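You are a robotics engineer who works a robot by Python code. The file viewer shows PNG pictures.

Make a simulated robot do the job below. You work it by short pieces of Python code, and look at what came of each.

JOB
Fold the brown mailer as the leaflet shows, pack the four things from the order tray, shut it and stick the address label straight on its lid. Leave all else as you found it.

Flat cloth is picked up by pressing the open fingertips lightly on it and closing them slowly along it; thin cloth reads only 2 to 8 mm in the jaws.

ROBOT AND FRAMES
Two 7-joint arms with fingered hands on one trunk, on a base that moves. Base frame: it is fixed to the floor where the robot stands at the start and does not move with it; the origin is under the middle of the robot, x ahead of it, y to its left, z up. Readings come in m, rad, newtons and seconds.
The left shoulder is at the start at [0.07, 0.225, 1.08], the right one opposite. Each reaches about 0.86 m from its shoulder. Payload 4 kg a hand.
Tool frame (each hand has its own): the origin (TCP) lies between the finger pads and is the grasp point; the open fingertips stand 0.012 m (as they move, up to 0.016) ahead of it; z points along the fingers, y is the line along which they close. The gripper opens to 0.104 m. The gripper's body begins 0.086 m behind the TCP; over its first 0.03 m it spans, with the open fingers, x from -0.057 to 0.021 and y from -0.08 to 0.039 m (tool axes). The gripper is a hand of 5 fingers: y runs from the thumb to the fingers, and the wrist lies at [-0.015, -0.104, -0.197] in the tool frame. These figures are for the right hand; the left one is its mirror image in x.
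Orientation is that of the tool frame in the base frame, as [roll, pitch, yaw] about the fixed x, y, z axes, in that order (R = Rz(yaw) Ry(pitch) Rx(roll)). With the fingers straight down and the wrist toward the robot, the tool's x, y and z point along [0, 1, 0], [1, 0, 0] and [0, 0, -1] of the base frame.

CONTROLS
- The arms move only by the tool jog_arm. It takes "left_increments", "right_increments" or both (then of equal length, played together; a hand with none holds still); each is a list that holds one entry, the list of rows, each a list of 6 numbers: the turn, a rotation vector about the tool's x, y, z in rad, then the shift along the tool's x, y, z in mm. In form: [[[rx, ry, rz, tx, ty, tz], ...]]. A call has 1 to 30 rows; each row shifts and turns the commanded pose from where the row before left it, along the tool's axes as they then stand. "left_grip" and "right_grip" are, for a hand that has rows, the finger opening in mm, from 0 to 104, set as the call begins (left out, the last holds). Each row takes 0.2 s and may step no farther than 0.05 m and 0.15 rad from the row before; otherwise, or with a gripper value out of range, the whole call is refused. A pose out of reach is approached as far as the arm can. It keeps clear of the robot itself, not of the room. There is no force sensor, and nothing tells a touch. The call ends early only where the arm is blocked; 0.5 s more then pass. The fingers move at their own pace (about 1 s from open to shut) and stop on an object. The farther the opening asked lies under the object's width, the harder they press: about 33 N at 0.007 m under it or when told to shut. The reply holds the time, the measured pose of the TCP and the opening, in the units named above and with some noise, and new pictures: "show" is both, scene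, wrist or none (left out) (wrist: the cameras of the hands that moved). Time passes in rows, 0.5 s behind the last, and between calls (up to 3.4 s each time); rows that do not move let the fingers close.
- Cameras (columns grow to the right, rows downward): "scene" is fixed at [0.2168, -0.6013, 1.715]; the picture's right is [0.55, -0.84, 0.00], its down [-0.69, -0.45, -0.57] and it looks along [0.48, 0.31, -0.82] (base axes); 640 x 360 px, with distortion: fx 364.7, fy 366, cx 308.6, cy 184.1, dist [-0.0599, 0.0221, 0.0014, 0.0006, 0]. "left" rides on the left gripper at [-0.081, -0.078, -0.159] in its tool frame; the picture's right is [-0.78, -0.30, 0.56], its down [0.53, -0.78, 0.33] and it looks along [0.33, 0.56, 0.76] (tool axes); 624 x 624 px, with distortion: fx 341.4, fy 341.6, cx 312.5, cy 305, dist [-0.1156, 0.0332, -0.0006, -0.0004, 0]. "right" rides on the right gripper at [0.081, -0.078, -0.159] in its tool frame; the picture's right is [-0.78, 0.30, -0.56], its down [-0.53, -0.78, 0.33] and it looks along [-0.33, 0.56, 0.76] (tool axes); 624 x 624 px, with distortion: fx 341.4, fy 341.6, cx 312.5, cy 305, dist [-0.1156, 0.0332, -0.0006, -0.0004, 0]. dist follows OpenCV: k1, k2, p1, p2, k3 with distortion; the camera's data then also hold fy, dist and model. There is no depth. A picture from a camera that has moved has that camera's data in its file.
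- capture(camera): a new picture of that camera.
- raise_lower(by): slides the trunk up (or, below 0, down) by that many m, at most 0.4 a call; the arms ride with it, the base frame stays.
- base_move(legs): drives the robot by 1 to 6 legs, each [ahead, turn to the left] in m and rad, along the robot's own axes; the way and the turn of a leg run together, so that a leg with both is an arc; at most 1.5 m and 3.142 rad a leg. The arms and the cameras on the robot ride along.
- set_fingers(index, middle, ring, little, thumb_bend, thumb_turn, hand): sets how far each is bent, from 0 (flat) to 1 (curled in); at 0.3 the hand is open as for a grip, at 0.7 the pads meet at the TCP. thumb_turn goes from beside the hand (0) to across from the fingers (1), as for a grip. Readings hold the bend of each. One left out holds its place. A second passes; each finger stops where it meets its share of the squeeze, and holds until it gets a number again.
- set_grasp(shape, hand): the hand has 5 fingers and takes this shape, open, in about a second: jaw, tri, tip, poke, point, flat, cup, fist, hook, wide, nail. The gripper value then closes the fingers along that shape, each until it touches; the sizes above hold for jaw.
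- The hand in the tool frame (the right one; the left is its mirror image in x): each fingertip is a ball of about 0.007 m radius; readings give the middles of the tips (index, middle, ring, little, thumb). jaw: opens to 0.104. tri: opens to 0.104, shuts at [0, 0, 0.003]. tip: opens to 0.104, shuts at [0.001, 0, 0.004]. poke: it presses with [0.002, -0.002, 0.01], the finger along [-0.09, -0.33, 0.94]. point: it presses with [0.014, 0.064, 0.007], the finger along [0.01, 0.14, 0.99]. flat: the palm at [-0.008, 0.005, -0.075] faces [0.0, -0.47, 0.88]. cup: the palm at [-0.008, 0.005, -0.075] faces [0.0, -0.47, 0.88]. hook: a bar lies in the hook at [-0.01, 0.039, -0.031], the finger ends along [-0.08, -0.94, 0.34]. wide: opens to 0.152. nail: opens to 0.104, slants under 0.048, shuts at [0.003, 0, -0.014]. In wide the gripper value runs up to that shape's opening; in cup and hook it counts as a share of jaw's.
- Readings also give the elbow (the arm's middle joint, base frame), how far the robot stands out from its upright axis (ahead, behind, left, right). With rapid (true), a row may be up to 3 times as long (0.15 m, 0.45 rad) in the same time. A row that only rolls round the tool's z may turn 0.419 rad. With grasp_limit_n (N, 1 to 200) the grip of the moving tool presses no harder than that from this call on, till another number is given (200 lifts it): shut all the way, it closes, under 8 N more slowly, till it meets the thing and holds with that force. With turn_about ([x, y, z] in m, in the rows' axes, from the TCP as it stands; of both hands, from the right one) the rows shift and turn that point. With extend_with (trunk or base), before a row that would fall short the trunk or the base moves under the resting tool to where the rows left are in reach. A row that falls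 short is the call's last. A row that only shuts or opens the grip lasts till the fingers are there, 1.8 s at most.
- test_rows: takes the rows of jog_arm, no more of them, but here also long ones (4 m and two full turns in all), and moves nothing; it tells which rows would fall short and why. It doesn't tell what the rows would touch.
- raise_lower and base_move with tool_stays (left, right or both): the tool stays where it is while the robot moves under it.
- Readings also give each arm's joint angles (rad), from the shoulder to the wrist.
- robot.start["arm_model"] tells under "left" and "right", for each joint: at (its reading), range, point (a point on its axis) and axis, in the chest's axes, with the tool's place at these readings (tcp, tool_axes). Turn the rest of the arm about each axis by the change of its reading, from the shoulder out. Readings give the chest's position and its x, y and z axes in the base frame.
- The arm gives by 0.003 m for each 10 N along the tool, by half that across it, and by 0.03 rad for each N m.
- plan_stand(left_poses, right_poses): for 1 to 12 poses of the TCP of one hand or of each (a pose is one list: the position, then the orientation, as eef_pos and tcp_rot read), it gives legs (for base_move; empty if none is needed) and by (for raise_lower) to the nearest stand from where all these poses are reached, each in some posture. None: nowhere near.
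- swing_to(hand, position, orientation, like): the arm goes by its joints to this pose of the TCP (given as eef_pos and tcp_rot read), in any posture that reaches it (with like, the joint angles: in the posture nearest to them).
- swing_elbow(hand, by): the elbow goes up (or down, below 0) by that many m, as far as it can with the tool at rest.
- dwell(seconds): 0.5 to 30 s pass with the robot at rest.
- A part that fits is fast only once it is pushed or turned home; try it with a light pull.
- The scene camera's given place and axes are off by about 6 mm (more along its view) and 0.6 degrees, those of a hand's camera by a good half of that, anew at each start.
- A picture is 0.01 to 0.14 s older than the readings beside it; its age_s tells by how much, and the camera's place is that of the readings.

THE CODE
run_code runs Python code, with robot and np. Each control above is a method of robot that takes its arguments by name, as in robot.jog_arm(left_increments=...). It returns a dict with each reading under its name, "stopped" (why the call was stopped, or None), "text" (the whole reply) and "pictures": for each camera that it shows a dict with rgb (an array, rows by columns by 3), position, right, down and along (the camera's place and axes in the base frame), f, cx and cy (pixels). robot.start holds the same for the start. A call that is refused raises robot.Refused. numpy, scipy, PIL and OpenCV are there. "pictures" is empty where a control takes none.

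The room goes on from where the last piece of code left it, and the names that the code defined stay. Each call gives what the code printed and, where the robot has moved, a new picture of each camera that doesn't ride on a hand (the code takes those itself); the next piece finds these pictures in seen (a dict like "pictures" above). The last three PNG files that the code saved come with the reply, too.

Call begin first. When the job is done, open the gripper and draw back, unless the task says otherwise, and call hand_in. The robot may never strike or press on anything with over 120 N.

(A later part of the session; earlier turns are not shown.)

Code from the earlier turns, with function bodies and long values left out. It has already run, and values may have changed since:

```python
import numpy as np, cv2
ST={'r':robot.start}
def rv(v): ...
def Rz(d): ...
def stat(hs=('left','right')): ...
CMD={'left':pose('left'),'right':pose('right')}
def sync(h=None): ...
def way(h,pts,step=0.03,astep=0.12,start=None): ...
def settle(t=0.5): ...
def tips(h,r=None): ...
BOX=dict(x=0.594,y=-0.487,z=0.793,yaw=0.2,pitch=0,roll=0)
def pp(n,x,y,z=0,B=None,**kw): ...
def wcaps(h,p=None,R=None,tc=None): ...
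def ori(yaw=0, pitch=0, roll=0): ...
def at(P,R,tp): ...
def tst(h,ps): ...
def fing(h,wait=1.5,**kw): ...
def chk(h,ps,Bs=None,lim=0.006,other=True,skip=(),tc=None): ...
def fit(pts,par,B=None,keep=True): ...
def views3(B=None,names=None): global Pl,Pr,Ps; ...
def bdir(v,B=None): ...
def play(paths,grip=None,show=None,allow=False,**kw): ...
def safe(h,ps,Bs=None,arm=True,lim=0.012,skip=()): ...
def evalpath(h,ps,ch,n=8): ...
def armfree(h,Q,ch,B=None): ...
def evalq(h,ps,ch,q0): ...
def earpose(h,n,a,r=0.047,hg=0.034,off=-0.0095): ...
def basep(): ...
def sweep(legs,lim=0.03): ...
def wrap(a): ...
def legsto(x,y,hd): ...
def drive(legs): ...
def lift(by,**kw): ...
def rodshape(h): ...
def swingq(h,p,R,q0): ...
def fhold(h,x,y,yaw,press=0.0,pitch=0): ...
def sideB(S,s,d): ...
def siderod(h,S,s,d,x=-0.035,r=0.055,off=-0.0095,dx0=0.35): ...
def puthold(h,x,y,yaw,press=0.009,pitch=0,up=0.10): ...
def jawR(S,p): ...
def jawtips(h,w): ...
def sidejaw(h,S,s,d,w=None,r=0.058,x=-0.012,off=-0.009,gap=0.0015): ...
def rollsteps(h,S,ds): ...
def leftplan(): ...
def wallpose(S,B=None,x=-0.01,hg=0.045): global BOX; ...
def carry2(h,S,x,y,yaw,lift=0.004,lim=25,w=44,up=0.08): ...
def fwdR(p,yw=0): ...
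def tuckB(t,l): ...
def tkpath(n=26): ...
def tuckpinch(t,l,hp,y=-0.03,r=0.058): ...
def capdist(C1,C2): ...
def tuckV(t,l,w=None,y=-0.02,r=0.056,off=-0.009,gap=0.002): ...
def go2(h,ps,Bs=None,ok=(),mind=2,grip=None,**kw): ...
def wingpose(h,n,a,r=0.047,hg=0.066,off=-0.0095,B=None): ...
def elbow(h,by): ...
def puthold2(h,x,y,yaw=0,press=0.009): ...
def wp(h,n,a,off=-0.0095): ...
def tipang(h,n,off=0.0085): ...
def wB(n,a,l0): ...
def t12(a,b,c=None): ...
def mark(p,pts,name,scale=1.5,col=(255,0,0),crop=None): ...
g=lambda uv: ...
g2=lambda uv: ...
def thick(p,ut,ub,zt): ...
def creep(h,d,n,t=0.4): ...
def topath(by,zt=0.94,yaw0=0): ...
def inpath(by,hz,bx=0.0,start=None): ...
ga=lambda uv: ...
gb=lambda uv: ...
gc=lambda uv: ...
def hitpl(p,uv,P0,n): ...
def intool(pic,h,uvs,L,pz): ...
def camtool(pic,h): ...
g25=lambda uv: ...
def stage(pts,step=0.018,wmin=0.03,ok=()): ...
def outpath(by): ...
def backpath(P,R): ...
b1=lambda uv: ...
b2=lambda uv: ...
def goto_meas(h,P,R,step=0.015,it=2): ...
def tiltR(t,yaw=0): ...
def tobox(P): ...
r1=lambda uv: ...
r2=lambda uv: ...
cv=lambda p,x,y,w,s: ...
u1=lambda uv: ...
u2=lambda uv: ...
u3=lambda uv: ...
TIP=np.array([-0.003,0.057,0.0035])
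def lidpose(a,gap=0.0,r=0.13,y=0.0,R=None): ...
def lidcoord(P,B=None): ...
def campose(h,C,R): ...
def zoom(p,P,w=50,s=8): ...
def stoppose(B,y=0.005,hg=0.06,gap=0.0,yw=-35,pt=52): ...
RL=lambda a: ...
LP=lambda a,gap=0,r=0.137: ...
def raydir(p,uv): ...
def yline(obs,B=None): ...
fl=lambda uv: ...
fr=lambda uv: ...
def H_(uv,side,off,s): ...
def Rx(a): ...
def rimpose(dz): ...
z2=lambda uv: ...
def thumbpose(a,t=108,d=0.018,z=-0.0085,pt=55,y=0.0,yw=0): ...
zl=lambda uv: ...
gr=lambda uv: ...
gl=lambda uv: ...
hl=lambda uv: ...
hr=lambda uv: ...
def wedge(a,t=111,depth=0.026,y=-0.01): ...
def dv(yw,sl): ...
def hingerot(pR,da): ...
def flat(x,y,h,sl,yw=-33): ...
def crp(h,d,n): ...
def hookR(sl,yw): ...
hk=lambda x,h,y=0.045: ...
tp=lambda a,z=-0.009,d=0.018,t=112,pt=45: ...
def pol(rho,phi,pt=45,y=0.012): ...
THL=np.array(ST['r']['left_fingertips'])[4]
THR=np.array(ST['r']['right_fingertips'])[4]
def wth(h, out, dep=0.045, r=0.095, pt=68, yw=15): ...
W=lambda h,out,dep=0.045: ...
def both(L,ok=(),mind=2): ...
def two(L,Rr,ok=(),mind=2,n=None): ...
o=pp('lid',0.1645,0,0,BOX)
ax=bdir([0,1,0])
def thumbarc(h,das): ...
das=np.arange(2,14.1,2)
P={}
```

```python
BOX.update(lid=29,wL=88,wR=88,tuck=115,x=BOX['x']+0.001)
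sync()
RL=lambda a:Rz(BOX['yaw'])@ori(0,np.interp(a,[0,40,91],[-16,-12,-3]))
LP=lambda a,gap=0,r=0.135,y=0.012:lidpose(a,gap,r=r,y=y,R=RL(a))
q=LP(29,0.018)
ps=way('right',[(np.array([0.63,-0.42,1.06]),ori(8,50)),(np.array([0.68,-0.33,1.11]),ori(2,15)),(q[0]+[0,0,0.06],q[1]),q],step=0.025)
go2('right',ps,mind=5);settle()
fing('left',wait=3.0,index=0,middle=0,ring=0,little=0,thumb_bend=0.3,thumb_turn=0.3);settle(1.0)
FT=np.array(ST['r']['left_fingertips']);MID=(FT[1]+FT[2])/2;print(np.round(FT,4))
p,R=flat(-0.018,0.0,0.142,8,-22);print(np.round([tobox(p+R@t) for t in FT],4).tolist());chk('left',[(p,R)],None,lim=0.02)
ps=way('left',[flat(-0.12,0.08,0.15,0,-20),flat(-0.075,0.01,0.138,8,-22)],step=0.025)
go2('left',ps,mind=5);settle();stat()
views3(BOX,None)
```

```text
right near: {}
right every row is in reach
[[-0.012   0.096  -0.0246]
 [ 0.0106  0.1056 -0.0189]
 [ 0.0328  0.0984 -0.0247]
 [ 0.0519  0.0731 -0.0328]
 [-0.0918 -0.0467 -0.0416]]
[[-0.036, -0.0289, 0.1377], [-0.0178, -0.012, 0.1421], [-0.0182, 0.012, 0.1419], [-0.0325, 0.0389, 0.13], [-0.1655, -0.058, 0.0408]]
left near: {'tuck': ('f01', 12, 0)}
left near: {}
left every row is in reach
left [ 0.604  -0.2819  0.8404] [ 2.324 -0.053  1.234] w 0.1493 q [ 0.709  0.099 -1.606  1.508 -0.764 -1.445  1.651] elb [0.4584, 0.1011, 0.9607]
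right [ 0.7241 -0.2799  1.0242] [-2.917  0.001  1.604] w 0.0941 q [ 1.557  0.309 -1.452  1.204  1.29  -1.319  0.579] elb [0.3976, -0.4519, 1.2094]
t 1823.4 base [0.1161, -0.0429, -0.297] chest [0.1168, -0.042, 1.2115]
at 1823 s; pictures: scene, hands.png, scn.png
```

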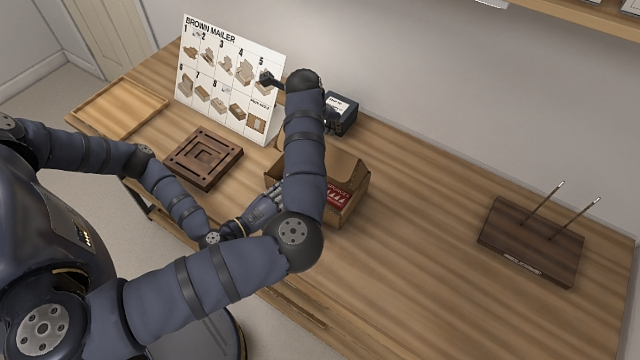

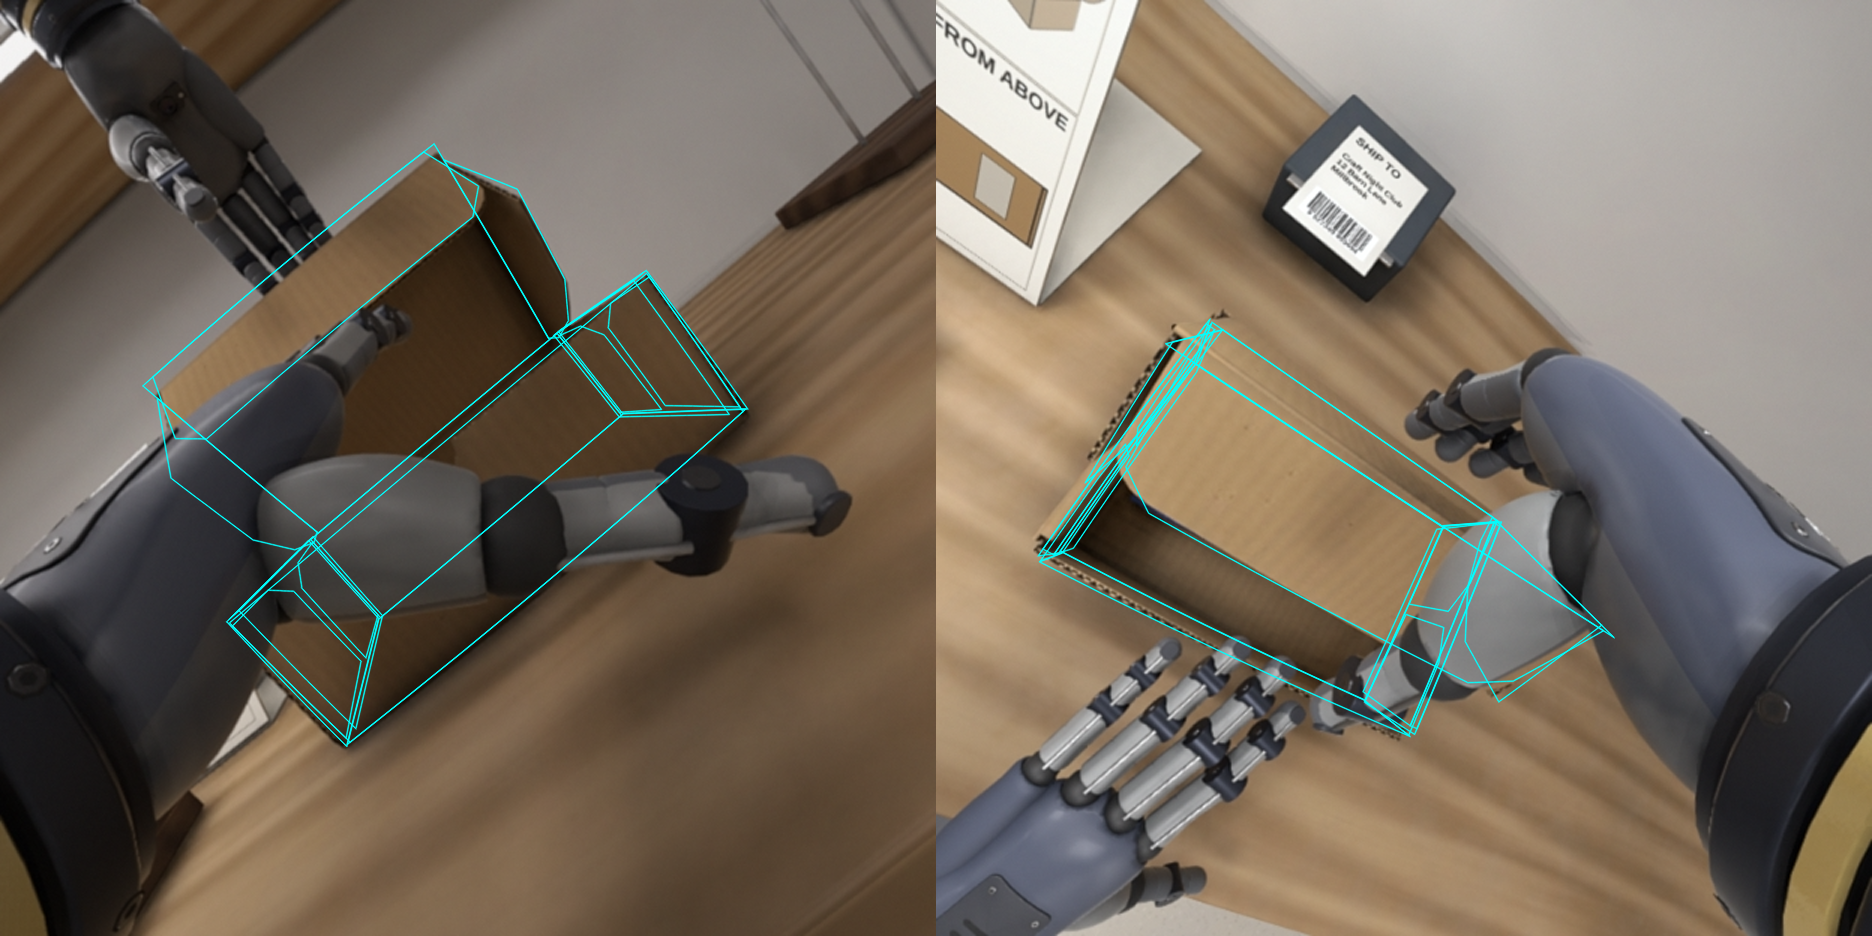

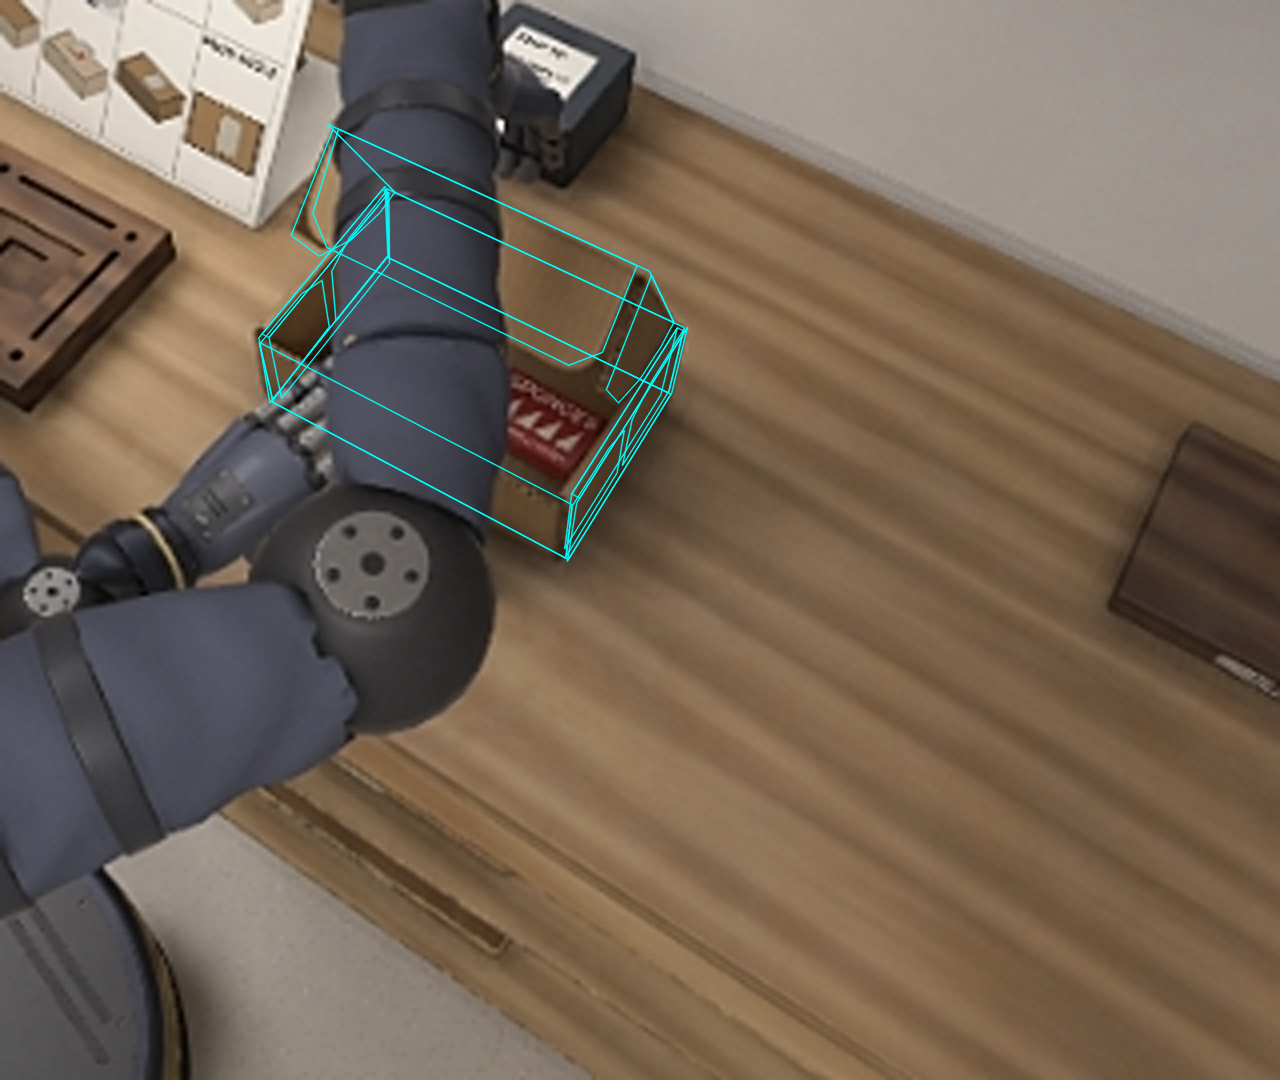

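```python
fit([('h',(1223,313),'back',(0.1645,0.1275)),('h',(1175,325),'lid',(0.326,0.1175)),('h',(1037,549),'front',(-0.164,0.1275)),('h',(438,153),'lid',(0.326,-0.1175)),('h',(651,277),'front',(-0.164,-0.1275)),('h',(749,409),'front',(-0.0815,-0.1275)),('h',(345,748),'front',(-0.0815,0.1275))],['x','y','yaw','lid'],BOX,True)
a0=BOX['lid'];T0=tobox(pp('tuck',0.4035,0,0,BOX));print(T0)
ps=way('left',[flat(T0[0]+0.026,0.003,0.138,8,-22),flat(T0[0]+0.026,0.003,T0[2]-0.016,8,-22)],step=0.012)
go2('left',ps,mind=0);settle()
go2('right',way('right',[LP(a0,0.001)],step=0.008),mind=-2);settle()
print(np.round([tobox(t) for t in tips('left')[:4]],4).tolist(),[lidcoord(t) for t in tips('right')[:3]])
views3(BOX,None)
```

```text
{'x': 0.7392, 'y': -0.2924, 'yaw': 0.5, 'lid': 28.2} res [5.7 1.3 0.2 7.3 4.1 4.4 4.8]
[-0.0398  0.      0.1643]
left near: {'tuck': ('f01', 6, 6)}
left every row is in reach
left at [ 0.6674 -0.283   0.8504] err mm [-1.9  3.  -0.4] deg [0.1 0.1 0.1] w 0.1493
right near: {'lid': ('f02', 2, 1)}
right every row is in reach
[[-0.0329, -0.0242, 0.1426], [-0.0158, -0.007, 0.147], [-0.0152, 0.0168, 0.1469], [-0.0289, 0.0441, 0.1362]] [array([ 0.1372,  0.0219, -0.011 ]), array([ 0.1353,  0.0038, -0.0113]), array([ 0.1379, -0.0131, -0.0134])]
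at 1827 s; pictures: scene, hands.png, scn.png
```

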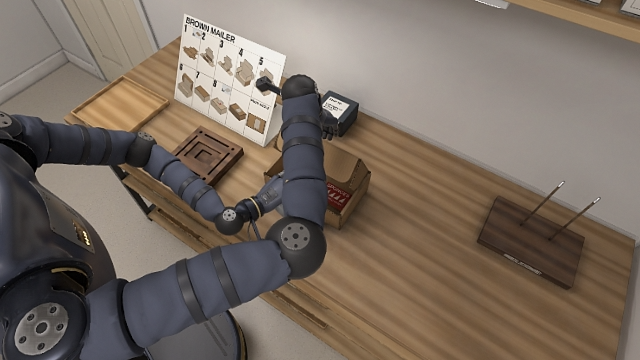

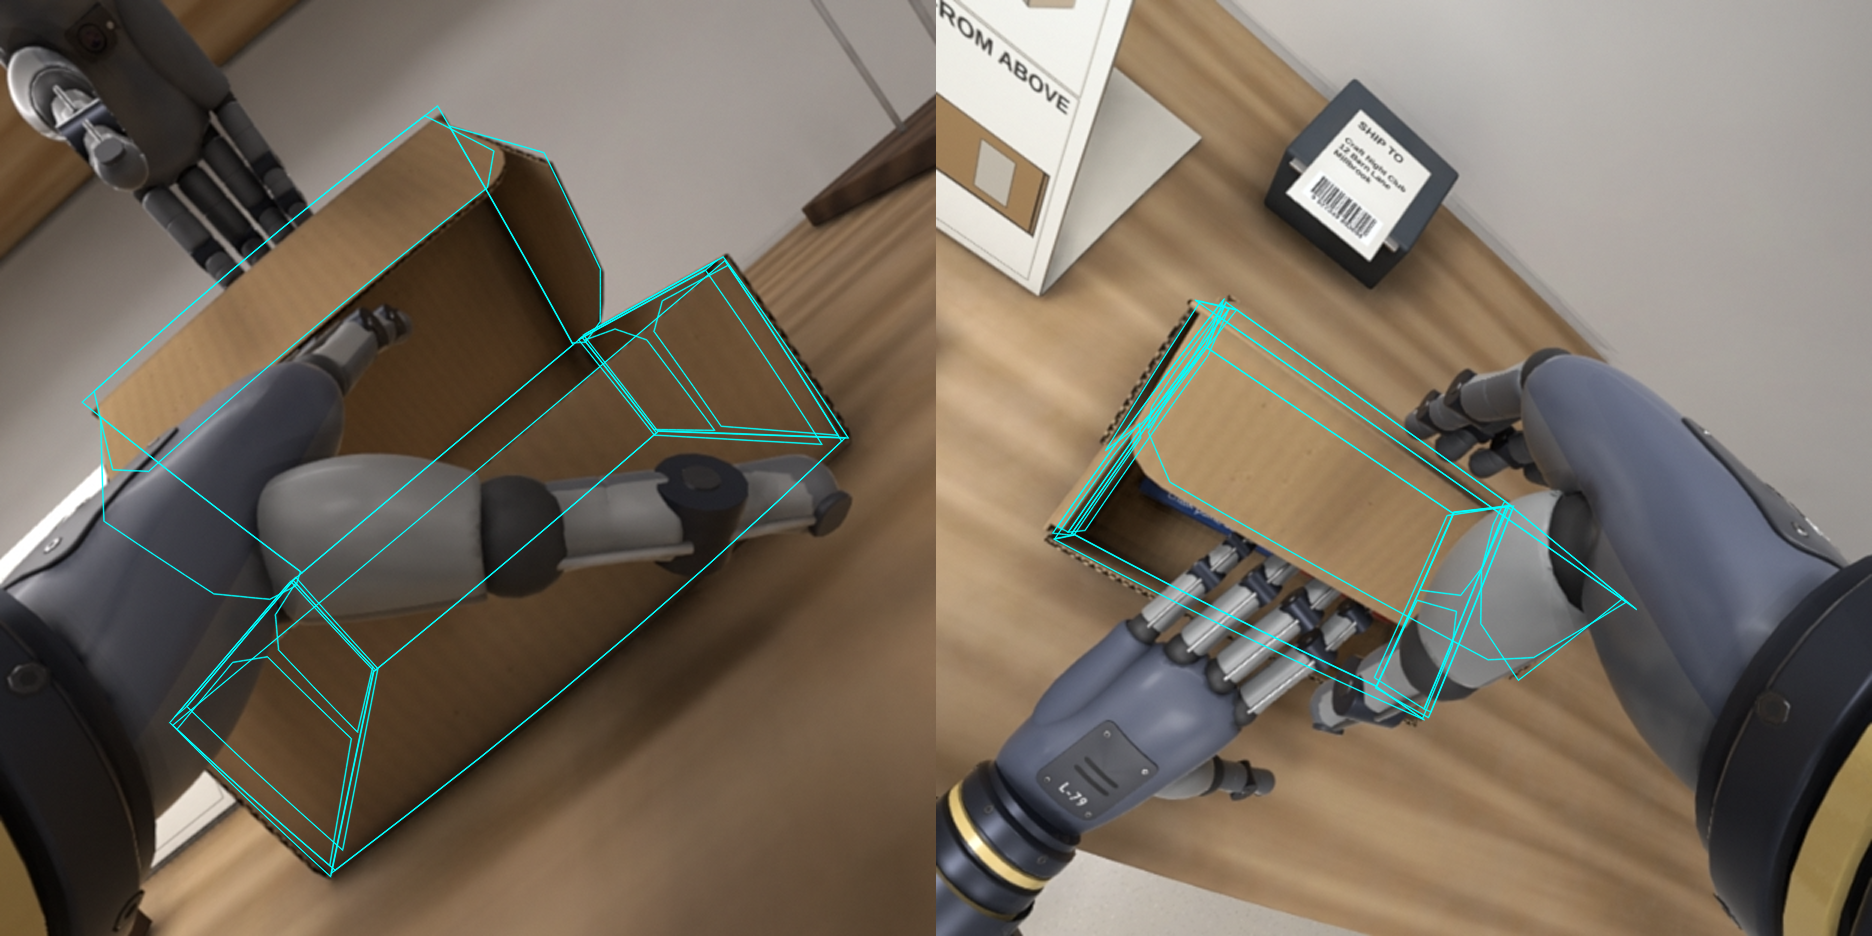

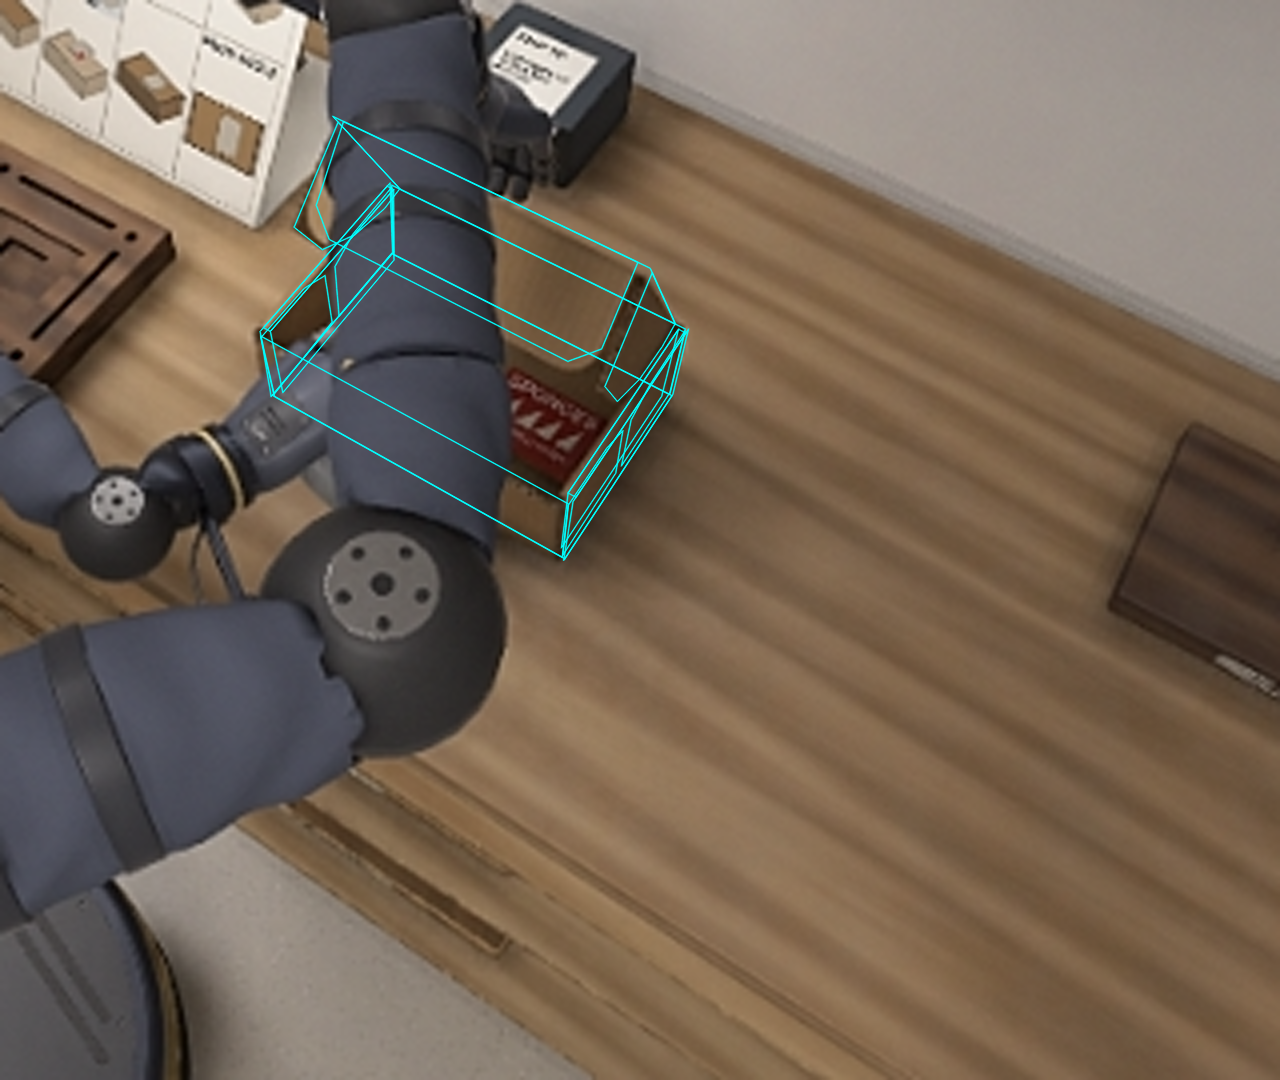

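```python
def unf(a,t,dx=0.022,dh=-0.0125,gap=-0.001):
    T=tobox(pp('tuck',0.4035,0,0,dict(BOX,lid=a,tuck=t)))
    return flat(T[0]+dx,0.001,T[2]+dh,8,-22),LP(a,gap)
def runf(L,**k):
    Q=[unf(a,t,**k) for a,t in L];Bs=[dict(BOX,lid=a,tuck=t) for a,t in L]
    P={'left':[q[0] for q in Q],'right':[q[1] for q in Q]}
    print('hands',round(min(capdist(wcaps('left',*q[0]),wcaps('right',*q[1])) for q in Q),3))
    for h in P: print(chk(h,P[h],Bs,lim=0.008,other=False));assert tst(h,P[h])
    play(P);settle()
    print(np.round((np.array(ST['r']['left_fingertips'])-FT)[:4]@CMD['left'][1].T*1000,1).tolist(),[lidcoord(t,Bs[-1]) for t in tips('right')[:3]])
runf([(np.interp(s,[0,0.15,1],[a0,a0+0.3,38]),115-30*s) for s in np.linspace(0.05,1,16)])
views3(dict(BOX,lid=38,tuck=85),None)
```

```text
hands 0.05
left near: {'tuck': ('f11', 5, 0)}
{'tuck': ('f11', 5, 0)}
left every row is in reach
right near: {'lid': ('f02', 0, 0)}
{'lid': ('f02', 0, 0)}
right every row is in reach
[[0.0, 0.0, 0.0], [-0.7, 2.6, 10.5], [0.2, 0.5, 0.3], [0.8, 1.1, 0.9]] [array([ 0.1421,  0.0195, -0.0003]), array([ 0.1368,  0.002 , -0.0067]), array([ 0.139 , -0.015 , -0.0091])]
at 1832 s; pictures: scene, hands.png, scn.png
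```

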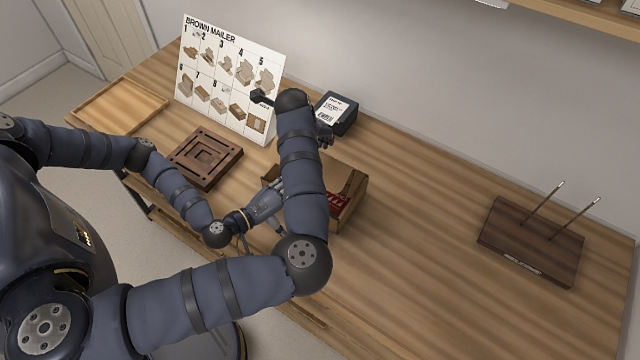

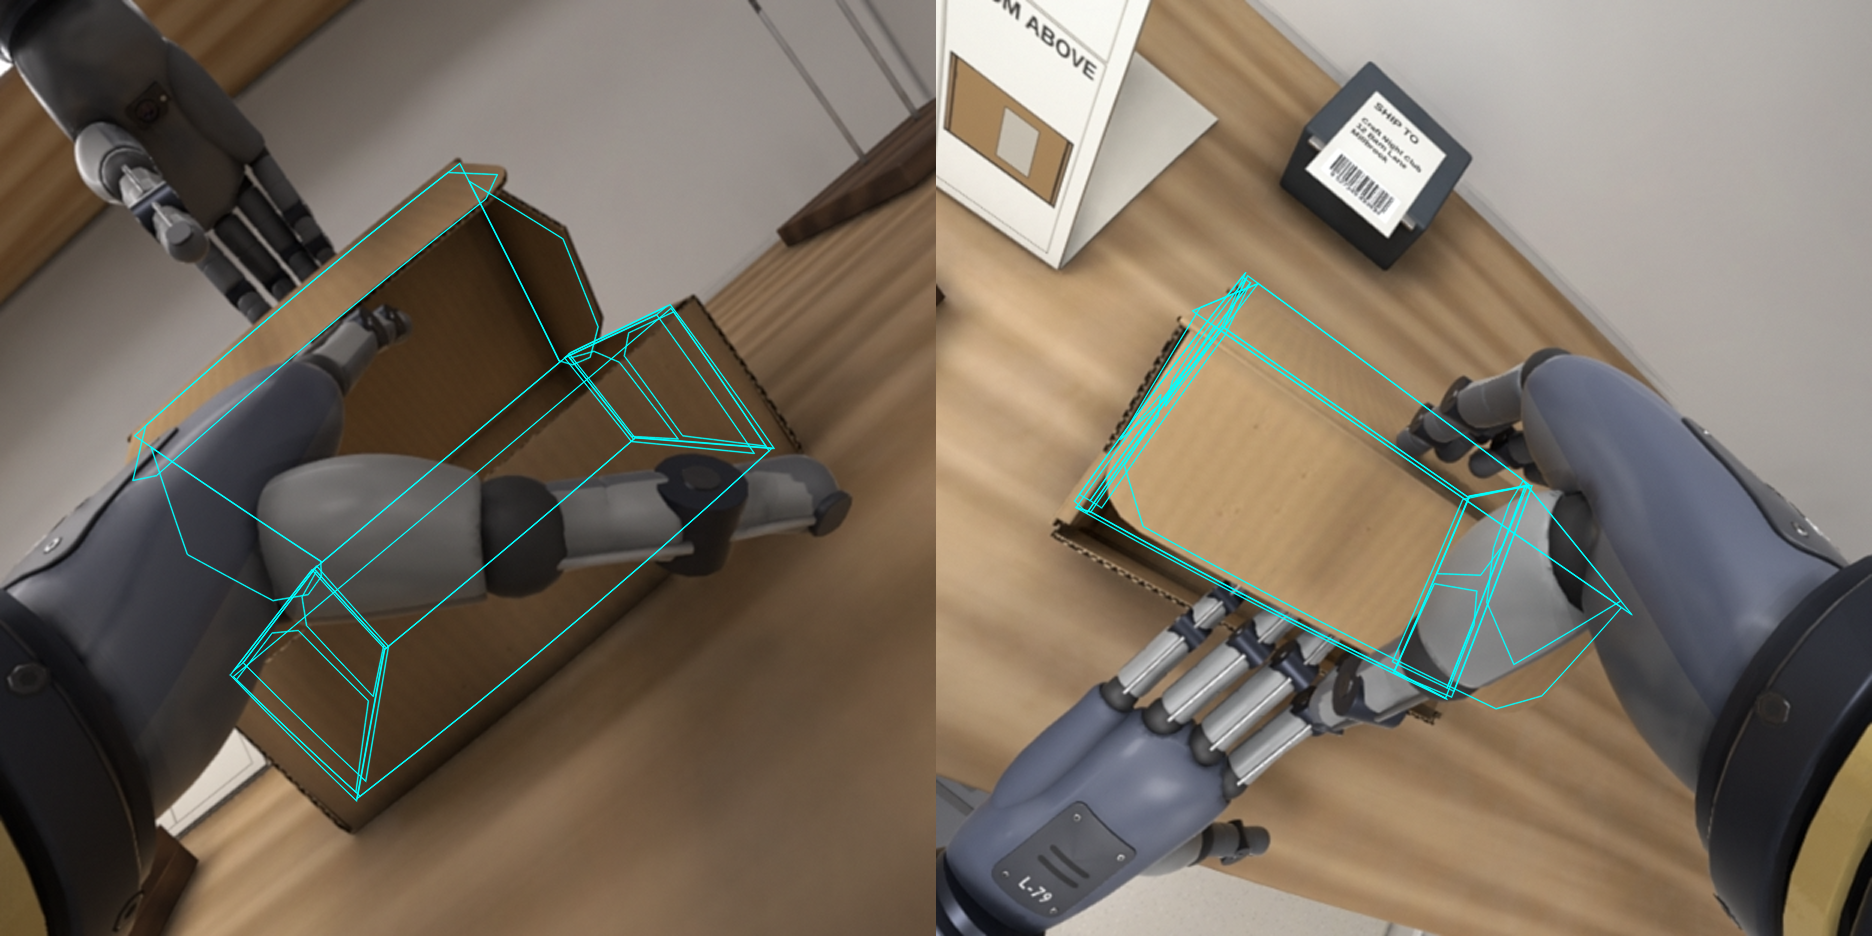

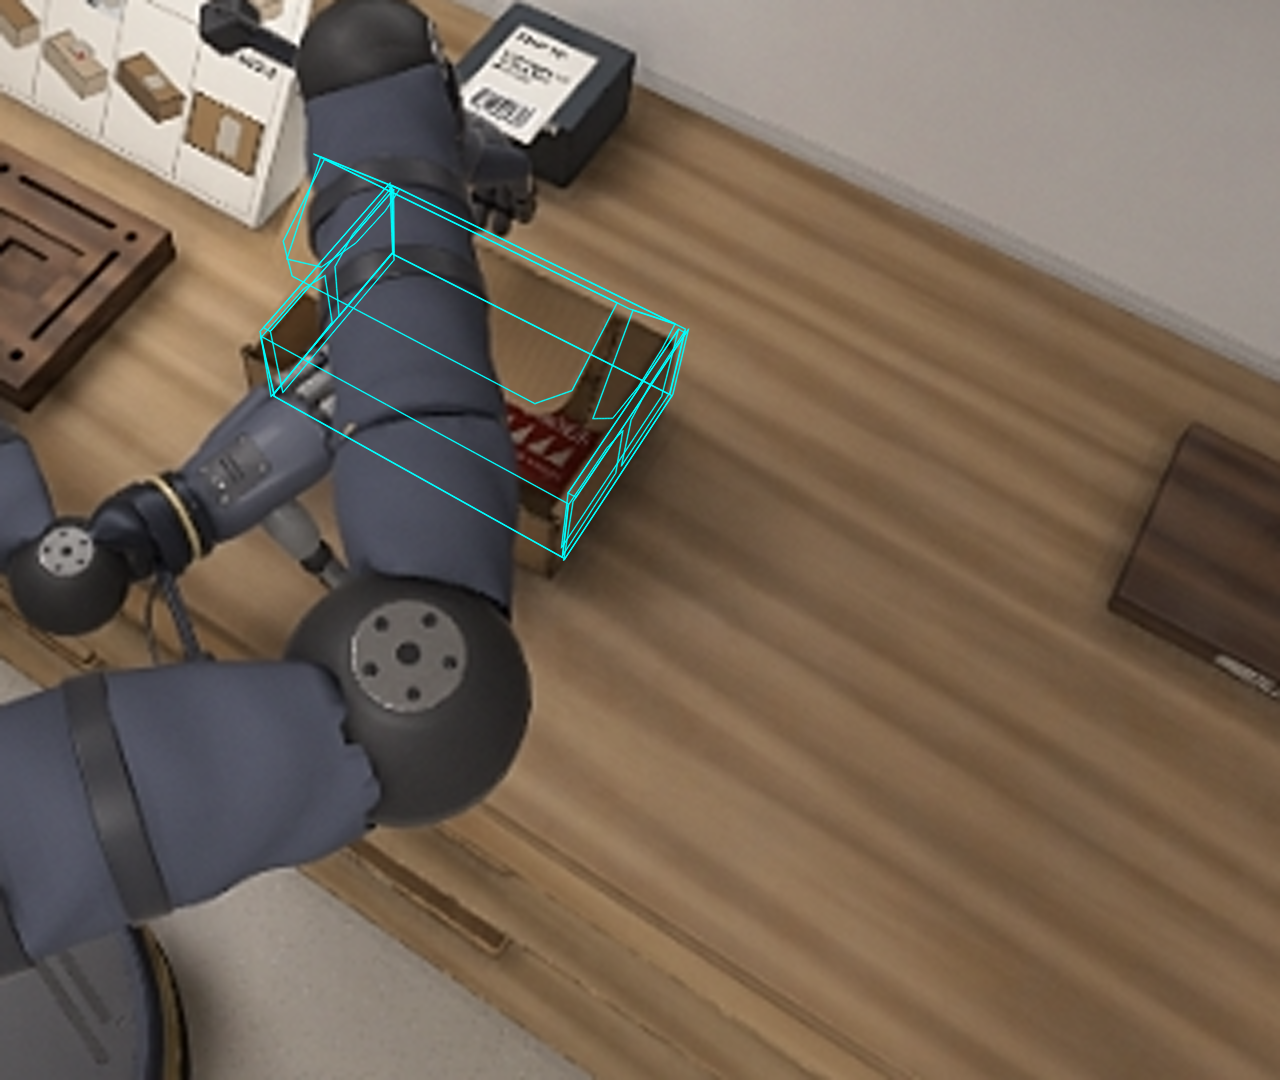

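```python
BOX.update(x=BOX['x']-0.02,lid=33,tuck=91)
fit([('h',(695,296),'front',(-0.164,-0.1275)),('h',(351,834),'front',(-0.0815,0.1275)),('h',(457,159),'lid',(0.324,-0.1175)),('h',(128,438),'lid',(0.324,0.1175)),('h',(1053,531),'front',(-0.164,0.1275)),('h',(1229,290),'back',(0.1645,0.1275)),('h',(1180,317),'lid',(0.324,0.1175)),('h',(1441,718),'front',(-0.164,-0.1275)),('h',(505,171),'tuck',(0.386,-0.109))],['x','y','yaw','lid','tuck'],BOX,True)
print(tobox(pp('tuck',0.4035,0,0,BOX)),np.round([tobox(t) for t in tips('left')[:4]],4).tolist(),[lidcoord(t) for t in tips('right')[:3]])
print(np.round(ST['r']['right_fingertips'],4))
views3(BOX,None)
```

```text
{'x': 0.7248, 'y': -0.2921, 'yaw': 0.9, 'lid': 34.8, 'tuck': 94.4} res [4.  7.9 3.8 6.  0.2 0.6 2.1 1.2 4.9]
[-0.0693 -0.      0.168 ] [[-0.0647, -0.0273, 0.1508], [-0.047, -0.008, 0.1656], [-0.0464, 0.014, 0.1554], [-0.06, 0.0417, 0.1441]] [array([ 0.1337,  0.019 , -0.0043]), array([ 0.1288,  0.0014, -0.0109]), array([ 0.1312, -0.0155, -0.0131])]
[[ 0.0062  0.0485  0.0053]
 [-0.0113  0.0567  0.0038]
 [-0.0282  0.0566  0.0005]
 [-0.0429  0.0561 -0.0183]
 [-0.0004 -0.0578  0.0027]]
at 1832 s; pictures: hands.png, scn.png
```

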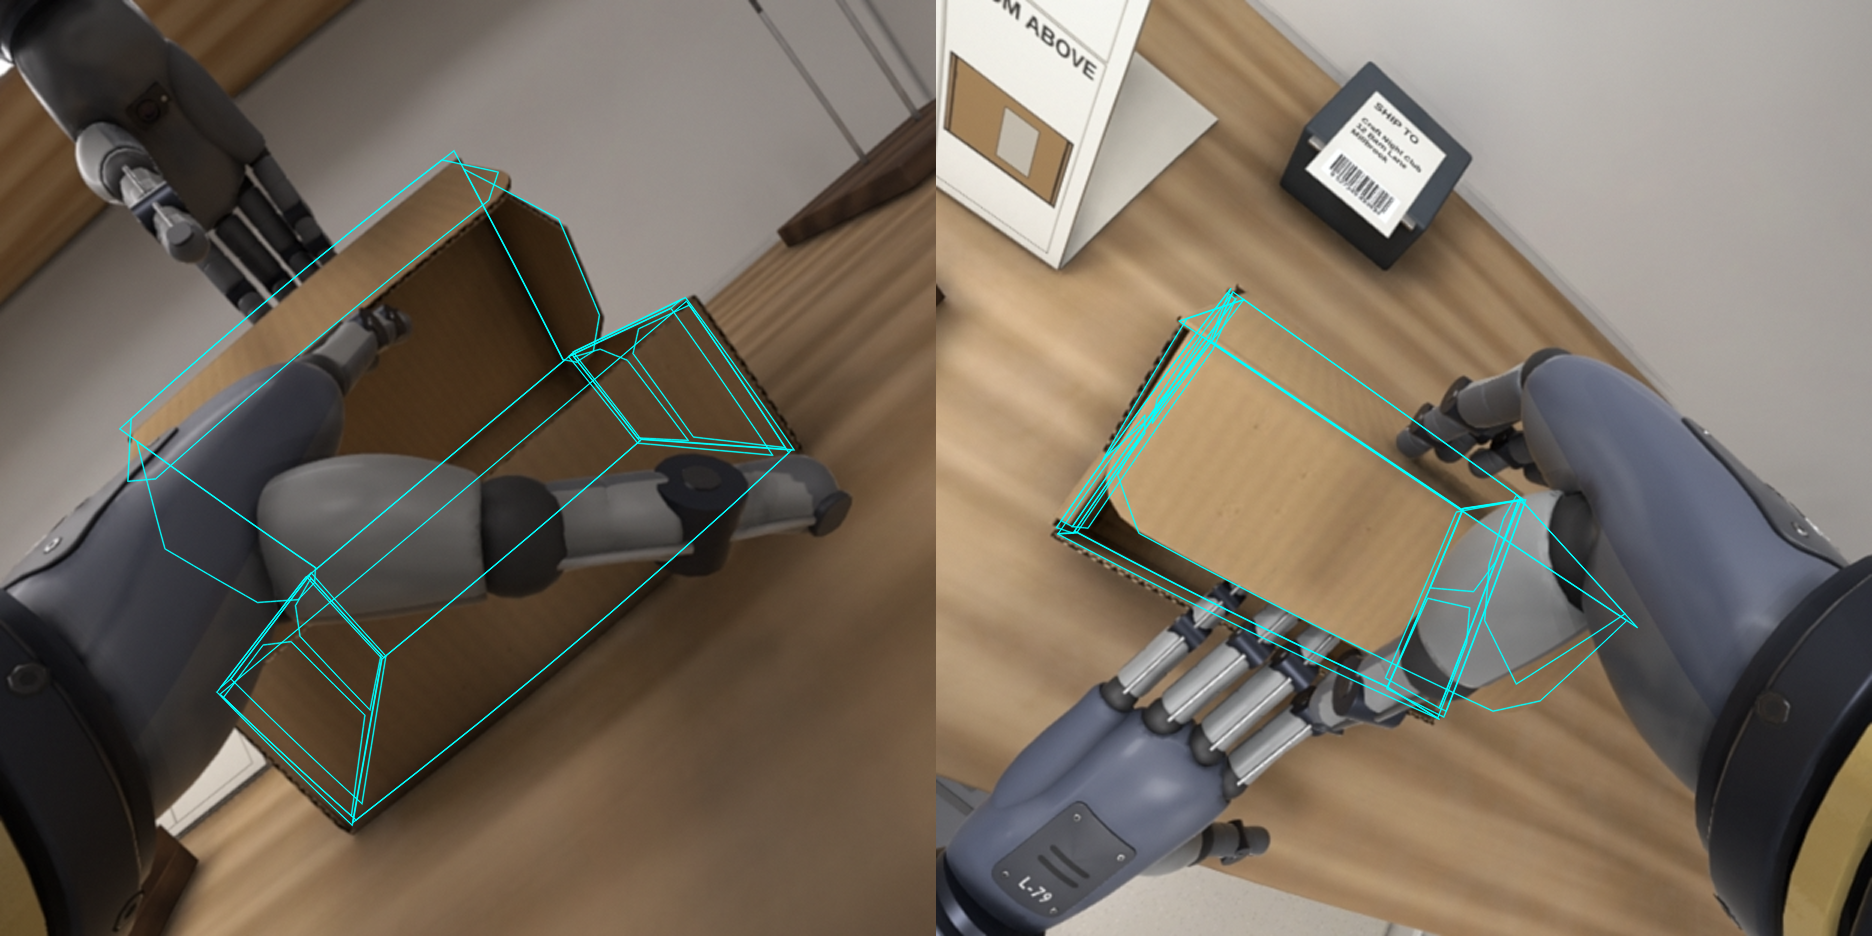

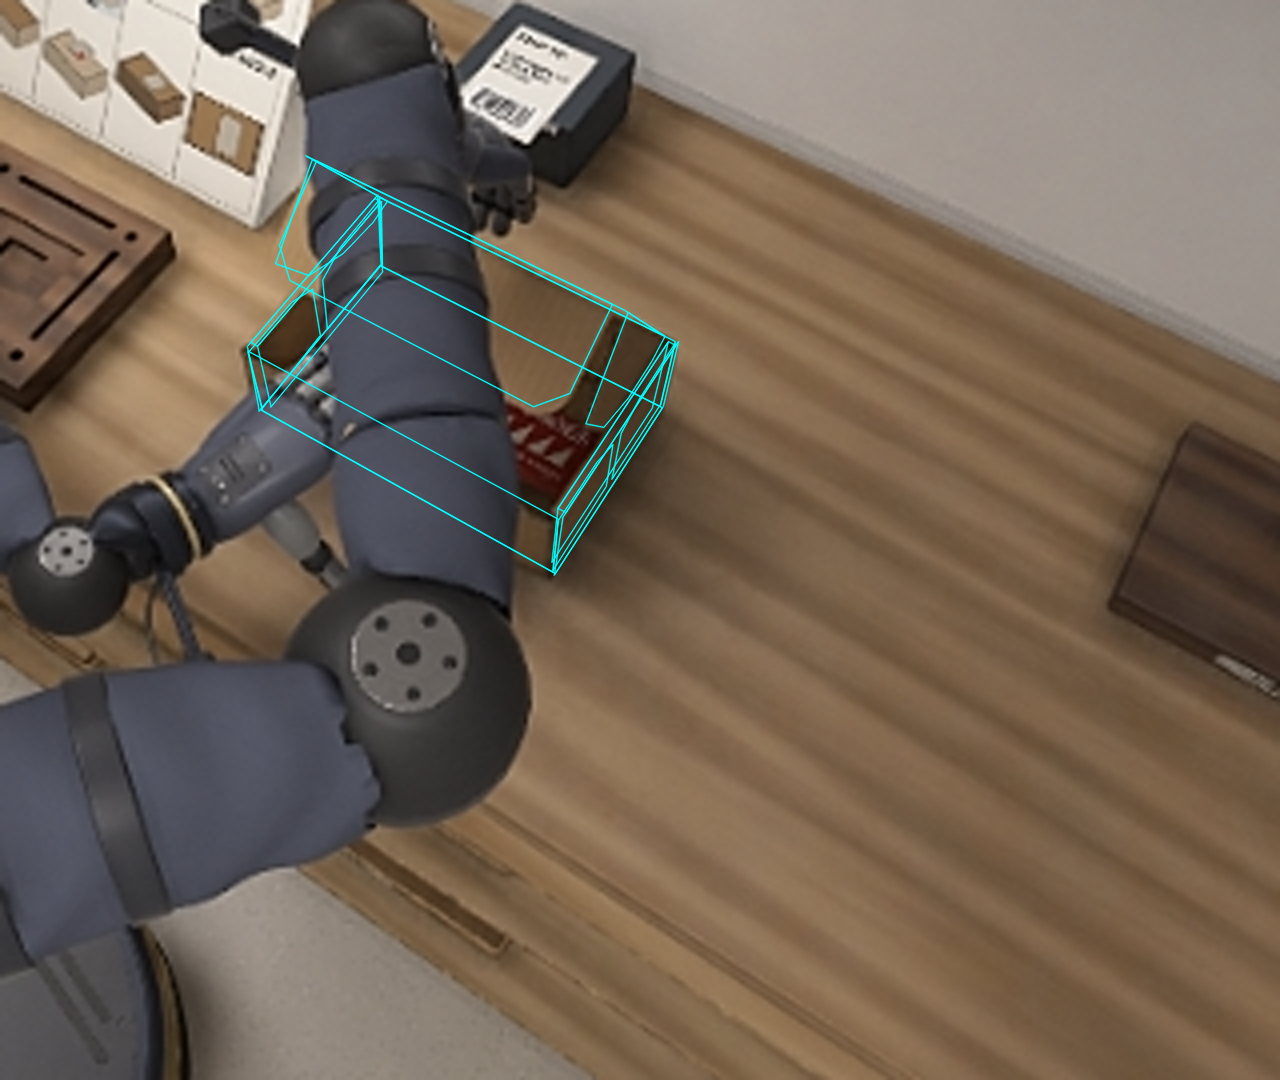

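```python
def step2(a1,t1,dr=-0.004,lag=0.008,n=16,s=0.02):
    a0,t0=BOX['lid'],BOX['tuck'];pl,Rl=CMD['left'];pr,Rr=CMD['right']
    r0=lidcoord(tips('right')[0])[0];tipr=pr+Rr@TIP
    L=lambda a,r:pp('lid',0.1645+r,0,-0.009,dict(BOX,lid=a));T=lambda a,t:pp('tuck',0.4035-s,0,0.009,dict(BOX,lid=a,tuck=t))
    P={'left':[],'right':[]};Bs=[]
    for k in range(1,n+1):
        f=k/n;a=a0+(a1-a0)*f;t=t0+(t1-t0)*f;Bs.append(dict(BOX,lid=a,tuck=t))
        inc=np.radians(t-(90.5-a))
        P['left'].append((pl+T(a,t)-T(a0,t0)+bdir([np.cos(inc),0,np.sin(inc)])*lag*f,Rl))
        P['right'].append(at(tipr+L(a,r0+dr*f)-L(a0,r0),Rr,TIP))
    print('hands',round(min(capdist(wcaps('left',*x),wcaps('right',*y)) for x,y in zip(P['left'],P['right'])),3))
    for h in P: chk(h,P[h],Bs,lim=0.008,other=False);assert tst(h,P[h])
    play(P);settle()
    print(np.round([tobox(t) for t in tips('left')[:4]],4).tolist(),[lidcoord(t,Bs[-1]) for t in tips('right')[:3]])
    views3(Bs[-1],None)
step2(46,70)
```

```text
hands 0.035
left near: {'tuck': ('f11', -3, 0)}
left every row is in reach
right near: {'lid': ('f02', -2, 0)}
right every row is in reach
left at [ 0.5961 -0.2867  0.8512] err mm [-1.8  2.1 -1.6] deg [0.2 0.2 0.2] w 0.1493
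[[-0.0895, -0.027, 0.1466], [-0.0713, -0.0104, 0.1487], [-0.0721, 0.0148, 0.1528], [-0.0844, 0.0412, 0.1413]] [array([ 0.1291,  0.0212, -0.0074]), array([ 0.1237,  0.0039, -0.012 ]), array([ 0.1256, -0.013 , -0.0146])]
at 1836 s; pictures: scene, hands.png, scn.png
```

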